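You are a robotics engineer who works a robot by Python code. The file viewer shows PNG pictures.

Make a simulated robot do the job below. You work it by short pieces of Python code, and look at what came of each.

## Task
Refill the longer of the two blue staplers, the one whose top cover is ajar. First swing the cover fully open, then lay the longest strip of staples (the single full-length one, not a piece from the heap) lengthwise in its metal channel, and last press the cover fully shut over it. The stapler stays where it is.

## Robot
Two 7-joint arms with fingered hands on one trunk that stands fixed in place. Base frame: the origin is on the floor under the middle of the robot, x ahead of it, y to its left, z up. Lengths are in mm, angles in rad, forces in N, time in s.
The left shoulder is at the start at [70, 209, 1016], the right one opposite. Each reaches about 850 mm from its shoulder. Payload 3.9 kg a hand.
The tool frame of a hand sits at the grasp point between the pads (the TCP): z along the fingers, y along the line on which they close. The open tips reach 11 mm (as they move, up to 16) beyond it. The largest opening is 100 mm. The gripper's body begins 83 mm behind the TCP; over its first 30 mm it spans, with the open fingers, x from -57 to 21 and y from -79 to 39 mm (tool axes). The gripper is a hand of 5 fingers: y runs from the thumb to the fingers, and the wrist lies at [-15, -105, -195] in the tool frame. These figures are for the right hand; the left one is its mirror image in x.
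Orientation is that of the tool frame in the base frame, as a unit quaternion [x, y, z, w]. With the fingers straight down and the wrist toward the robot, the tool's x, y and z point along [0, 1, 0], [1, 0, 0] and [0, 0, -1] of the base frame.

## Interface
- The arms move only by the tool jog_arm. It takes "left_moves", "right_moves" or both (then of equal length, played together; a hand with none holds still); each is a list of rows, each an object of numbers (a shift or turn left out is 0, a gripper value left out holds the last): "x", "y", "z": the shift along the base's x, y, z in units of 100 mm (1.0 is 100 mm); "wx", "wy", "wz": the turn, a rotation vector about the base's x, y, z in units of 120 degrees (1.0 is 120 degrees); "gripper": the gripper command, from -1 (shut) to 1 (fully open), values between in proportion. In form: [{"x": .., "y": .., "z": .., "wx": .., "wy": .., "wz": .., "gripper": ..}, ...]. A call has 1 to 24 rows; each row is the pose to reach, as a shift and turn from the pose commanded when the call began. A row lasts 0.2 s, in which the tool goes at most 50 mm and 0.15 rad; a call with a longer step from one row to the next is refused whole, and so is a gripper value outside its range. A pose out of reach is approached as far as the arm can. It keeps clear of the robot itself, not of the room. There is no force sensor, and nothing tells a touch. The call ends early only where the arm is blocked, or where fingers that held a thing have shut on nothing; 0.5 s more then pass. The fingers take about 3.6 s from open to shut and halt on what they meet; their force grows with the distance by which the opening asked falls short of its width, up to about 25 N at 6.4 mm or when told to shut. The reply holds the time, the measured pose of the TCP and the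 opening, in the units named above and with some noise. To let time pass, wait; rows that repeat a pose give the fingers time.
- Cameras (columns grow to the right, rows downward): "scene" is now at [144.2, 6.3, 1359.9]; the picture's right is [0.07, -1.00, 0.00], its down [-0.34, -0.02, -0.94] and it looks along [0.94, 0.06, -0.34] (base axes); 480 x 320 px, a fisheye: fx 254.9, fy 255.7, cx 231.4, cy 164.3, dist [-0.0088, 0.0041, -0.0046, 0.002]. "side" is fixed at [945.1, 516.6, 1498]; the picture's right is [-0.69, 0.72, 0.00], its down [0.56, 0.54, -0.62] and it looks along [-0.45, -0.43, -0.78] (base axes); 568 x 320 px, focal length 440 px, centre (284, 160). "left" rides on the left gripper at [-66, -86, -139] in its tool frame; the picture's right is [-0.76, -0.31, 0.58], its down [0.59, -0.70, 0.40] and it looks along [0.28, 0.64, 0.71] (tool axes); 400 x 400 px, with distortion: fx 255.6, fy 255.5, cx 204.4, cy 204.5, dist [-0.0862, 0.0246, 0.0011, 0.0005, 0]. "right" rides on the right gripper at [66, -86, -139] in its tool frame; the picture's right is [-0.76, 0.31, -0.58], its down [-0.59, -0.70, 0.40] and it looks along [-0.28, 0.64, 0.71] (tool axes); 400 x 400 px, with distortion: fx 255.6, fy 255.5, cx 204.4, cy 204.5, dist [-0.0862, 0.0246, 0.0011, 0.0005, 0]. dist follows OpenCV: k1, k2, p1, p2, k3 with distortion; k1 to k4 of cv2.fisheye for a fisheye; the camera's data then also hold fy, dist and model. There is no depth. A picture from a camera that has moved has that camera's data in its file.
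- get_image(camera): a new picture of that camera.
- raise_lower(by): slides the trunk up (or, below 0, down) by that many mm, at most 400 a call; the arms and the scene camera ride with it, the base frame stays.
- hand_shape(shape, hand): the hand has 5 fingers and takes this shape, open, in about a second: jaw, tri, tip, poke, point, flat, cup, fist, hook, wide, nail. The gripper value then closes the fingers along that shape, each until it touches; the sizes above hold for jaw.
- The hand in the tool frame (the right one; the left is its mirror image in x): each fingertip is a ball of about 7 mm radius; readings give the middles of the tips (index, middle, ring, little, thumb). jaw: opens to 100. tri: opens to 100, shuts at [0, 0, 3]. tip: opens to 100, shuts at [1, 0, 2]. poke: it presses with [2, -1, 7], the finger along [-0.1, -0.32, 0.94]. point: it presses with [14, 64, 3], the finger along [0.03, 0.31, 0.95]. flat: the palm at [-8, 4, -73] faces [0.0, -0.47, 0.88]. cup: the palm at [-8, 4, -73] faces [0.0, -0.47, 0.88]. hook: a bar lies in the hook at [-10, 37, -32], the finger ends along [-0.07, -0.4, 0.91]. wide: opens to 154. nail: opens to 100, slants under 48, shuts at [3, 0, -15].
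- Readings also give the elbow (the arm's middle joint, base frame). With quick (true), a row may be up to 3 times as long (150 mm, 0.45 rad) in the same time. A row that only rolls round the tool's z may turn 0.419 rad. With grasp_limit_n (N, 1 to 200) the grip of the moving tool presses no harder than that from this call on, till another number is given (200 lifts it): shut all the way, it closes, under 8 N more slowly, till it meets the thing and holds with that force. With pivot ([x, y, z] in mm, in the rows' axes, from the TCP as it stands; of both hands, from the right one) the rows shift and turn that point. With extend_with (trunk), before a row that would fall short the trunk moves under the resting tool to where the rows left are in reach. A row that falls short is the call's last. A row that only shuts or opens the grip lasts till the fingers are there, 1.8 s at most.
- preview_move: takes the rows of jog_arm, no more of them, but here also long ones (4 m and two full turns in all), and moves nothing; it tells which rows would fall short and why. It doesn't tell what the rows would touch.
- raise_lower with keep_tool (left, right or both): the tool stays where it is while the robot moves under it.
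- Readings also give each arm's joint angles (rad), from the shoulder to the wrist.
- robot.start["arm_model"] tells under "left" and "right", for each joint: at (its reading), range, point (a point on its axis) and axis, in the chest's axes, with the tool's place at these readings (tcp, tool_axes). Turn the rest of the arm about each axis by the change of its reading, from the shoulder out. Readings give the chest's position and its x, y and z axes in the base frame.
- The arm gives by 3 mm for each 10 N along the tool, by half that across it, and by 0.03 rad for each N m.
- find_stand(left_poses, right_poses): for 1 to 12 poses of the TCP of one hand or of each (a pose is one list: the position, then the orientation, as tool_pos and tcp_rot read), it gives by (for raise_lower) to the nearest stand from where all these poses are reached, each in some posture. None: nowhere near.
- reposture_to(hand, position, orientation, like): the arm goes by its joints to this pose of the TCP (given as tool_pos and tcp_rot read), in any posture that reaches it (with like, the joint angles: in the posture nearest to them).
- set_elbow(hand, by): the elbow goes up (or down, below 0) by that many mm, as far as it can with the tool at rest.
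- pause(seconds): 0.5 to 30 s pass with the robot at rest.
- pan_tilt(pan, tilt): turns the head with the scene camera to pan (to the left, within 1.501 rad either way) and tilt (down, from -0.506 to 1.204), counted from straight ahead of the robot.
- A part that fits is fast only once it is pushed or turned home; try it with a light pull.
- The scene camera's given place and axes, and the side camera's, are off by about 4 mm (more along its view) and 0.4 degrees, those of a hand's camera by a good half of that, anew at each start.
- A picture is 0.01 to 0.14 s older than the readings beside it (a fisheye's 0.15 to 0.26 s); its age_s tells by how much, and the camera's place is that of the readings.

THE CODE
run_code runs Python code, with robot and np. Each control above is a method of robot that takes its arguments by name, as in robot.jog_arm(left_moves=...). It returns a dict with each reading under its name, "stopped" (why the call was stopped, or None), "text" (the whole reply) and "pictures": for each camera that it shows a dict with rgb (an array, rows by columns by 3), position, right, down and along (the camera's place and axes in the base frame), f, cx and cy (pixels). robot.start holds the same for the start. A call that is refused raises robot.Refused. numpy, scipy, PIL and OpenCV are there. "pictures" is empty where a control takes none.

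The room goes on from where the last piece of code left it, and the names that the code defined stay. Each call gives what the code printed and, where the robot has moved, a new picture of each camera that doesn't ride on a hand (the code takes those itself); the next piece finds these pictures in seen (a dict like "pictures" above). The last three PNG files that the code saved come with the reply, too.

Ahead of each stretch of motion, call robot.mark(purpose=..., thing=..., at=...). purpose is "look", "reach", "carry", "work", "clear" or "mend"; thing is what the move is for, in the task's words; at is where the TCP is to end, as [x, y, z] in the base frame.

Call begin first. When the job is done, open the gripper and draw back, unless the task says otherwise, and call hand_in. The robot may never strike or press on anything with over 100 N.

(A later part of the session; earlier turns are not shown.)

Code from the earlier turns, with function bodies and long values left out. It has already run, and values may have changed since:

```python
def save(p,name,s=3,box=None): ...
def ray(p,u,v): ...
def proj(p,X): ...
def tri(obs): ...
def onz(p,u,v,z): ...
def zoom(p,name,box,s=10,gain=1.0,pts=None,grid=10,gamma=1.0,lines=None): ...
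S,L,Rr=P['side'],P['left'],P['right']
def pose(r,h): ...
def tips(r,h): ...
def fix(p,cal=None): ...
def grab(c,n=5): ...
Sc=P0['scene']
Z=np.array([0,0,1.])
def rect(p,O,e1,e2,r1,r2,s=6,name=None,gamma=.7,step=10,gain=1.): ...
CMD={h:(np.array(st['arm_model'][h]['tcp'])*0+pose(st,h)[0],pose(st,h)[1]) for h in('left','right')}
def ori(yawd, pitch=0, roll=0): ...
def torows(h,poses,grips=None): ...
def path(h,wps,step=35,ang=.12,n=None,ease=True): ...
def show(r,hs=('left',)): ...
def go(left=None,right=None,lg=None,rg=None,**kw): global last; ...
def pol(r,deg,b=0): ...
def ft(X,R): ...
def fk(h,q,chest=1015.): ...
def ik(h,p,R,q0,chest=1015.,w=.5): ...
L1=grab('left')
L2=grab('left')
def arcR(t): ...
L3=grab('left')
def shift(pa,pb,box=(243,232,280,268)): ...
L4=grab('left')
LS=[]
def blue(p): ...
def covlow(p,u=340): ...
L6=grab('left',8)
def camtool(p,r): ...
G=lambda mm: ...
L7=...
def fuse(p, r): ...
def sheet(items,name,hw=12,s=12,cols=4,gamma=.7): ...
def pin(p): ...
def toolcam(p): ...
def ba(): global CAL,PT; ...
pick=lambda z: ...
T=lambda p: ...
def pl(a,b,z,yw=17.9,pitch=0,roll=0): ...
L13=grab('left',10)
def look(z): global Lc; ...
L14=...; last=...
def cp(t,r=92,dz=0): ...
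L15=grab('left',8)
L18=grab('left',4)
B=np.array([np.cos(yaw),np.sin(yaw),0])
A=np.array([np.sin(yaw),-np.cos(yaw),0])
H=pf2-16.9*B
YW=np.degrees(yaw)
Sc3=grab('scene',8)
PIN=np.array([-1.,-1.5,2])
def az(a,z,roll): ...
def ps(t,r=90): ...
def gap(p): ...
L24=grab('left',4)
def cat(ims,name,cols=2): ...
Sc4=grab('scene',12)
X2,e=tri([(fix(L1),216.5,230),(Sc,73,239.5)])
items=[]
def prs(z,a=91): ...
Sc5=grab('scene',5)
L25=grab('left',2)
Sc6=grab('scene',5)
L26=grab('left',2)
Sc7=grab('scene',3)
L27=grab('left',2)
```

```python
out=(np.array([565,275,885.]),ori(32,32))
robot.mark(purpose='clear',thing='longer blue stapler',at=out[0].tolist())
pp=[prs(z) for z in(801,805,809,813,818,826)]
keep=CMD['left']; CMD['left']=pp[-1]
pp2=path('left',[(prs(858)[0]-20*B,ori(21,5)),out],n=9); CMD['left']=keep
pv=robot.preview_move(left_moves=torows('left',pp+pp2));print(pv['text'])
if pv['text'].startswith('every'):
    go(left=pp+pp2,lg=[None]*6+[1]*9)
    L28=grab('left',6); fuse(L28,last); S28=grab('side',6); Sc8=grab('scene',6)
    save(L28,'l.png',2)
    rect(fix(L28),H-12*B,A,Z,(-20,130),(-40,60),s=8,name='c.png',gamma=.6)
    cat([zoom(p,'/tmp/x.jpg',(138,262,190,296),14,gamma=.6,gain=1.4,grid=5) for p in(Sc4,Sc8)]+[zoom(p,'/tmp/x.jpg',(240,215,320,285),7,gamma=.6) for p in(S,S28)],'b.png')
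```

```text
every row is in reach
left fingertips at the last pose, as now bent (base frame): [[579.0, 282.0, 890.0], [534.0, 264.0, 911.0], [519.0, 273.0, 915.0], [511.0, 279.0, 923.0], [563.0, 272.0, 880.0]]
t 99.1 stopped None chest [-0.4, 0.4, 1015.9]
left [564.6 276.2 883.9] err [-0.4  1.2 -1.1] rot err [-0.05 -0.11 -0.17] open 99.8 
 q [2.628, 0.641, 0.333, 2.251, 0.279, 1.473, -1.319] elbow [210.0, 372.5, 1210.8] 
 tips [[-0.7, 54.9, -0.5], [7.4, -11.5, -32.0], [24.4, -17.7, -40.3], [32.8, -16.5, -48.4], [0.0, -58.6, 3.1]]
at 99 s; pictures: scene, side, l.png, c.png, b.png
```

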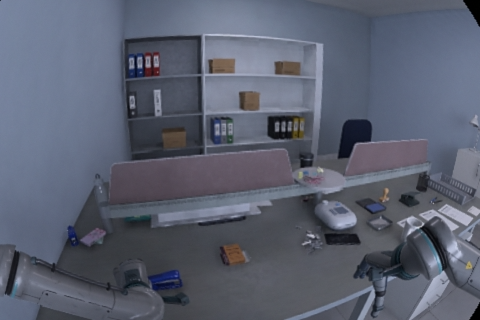

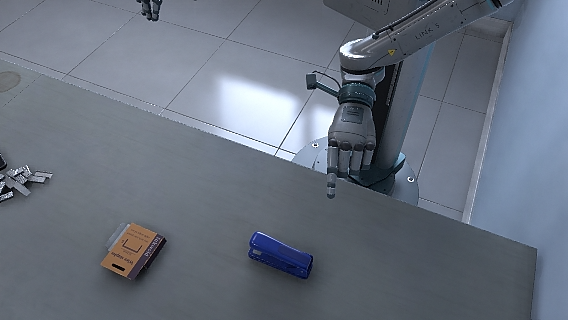

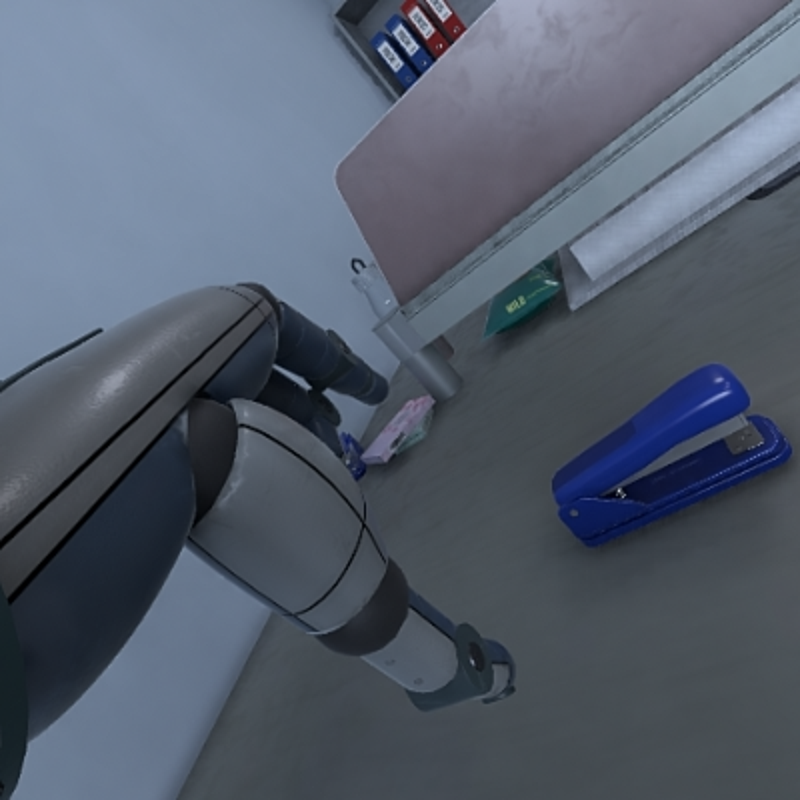

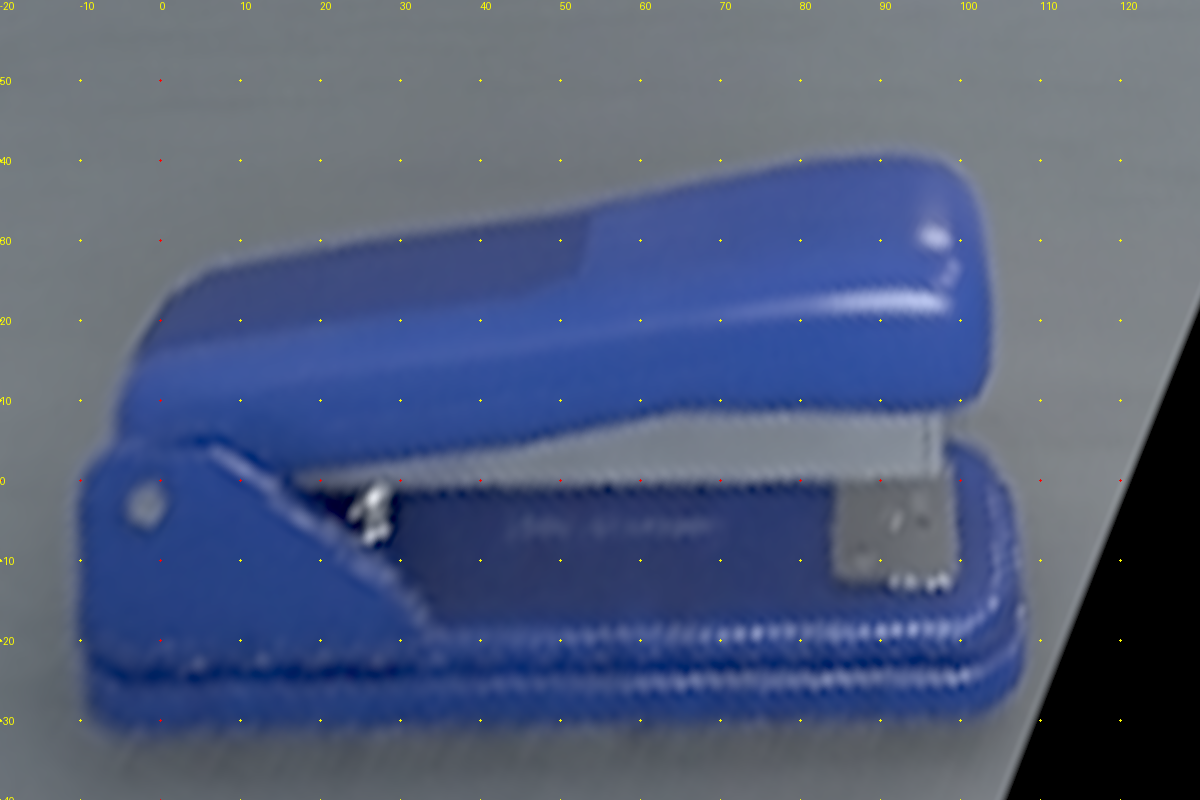

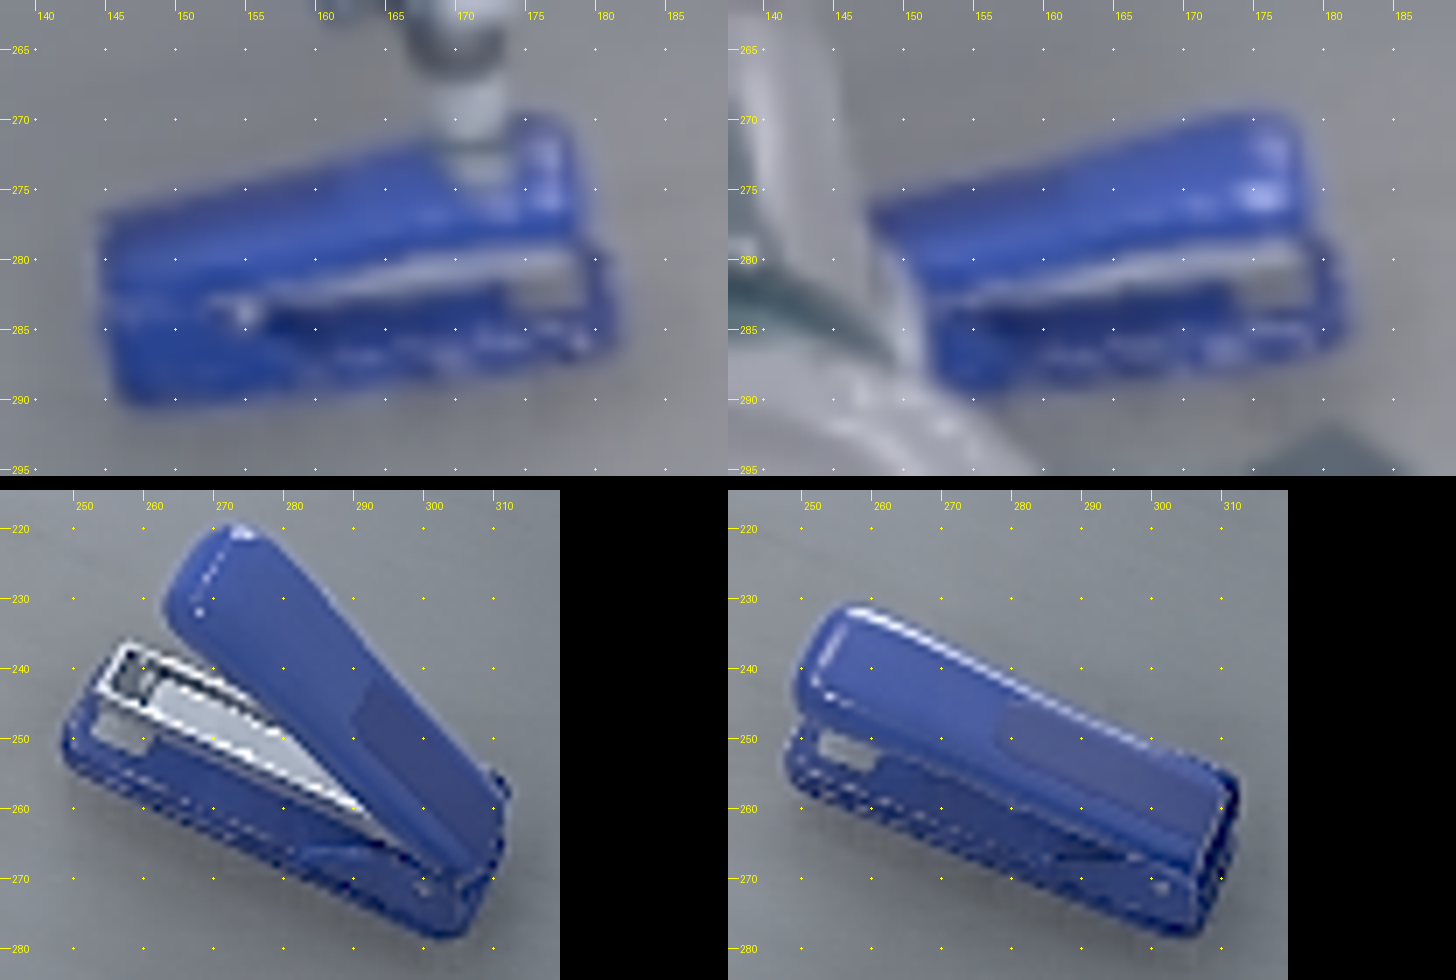

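Request:
hand_in()

```text
Handed in.
```

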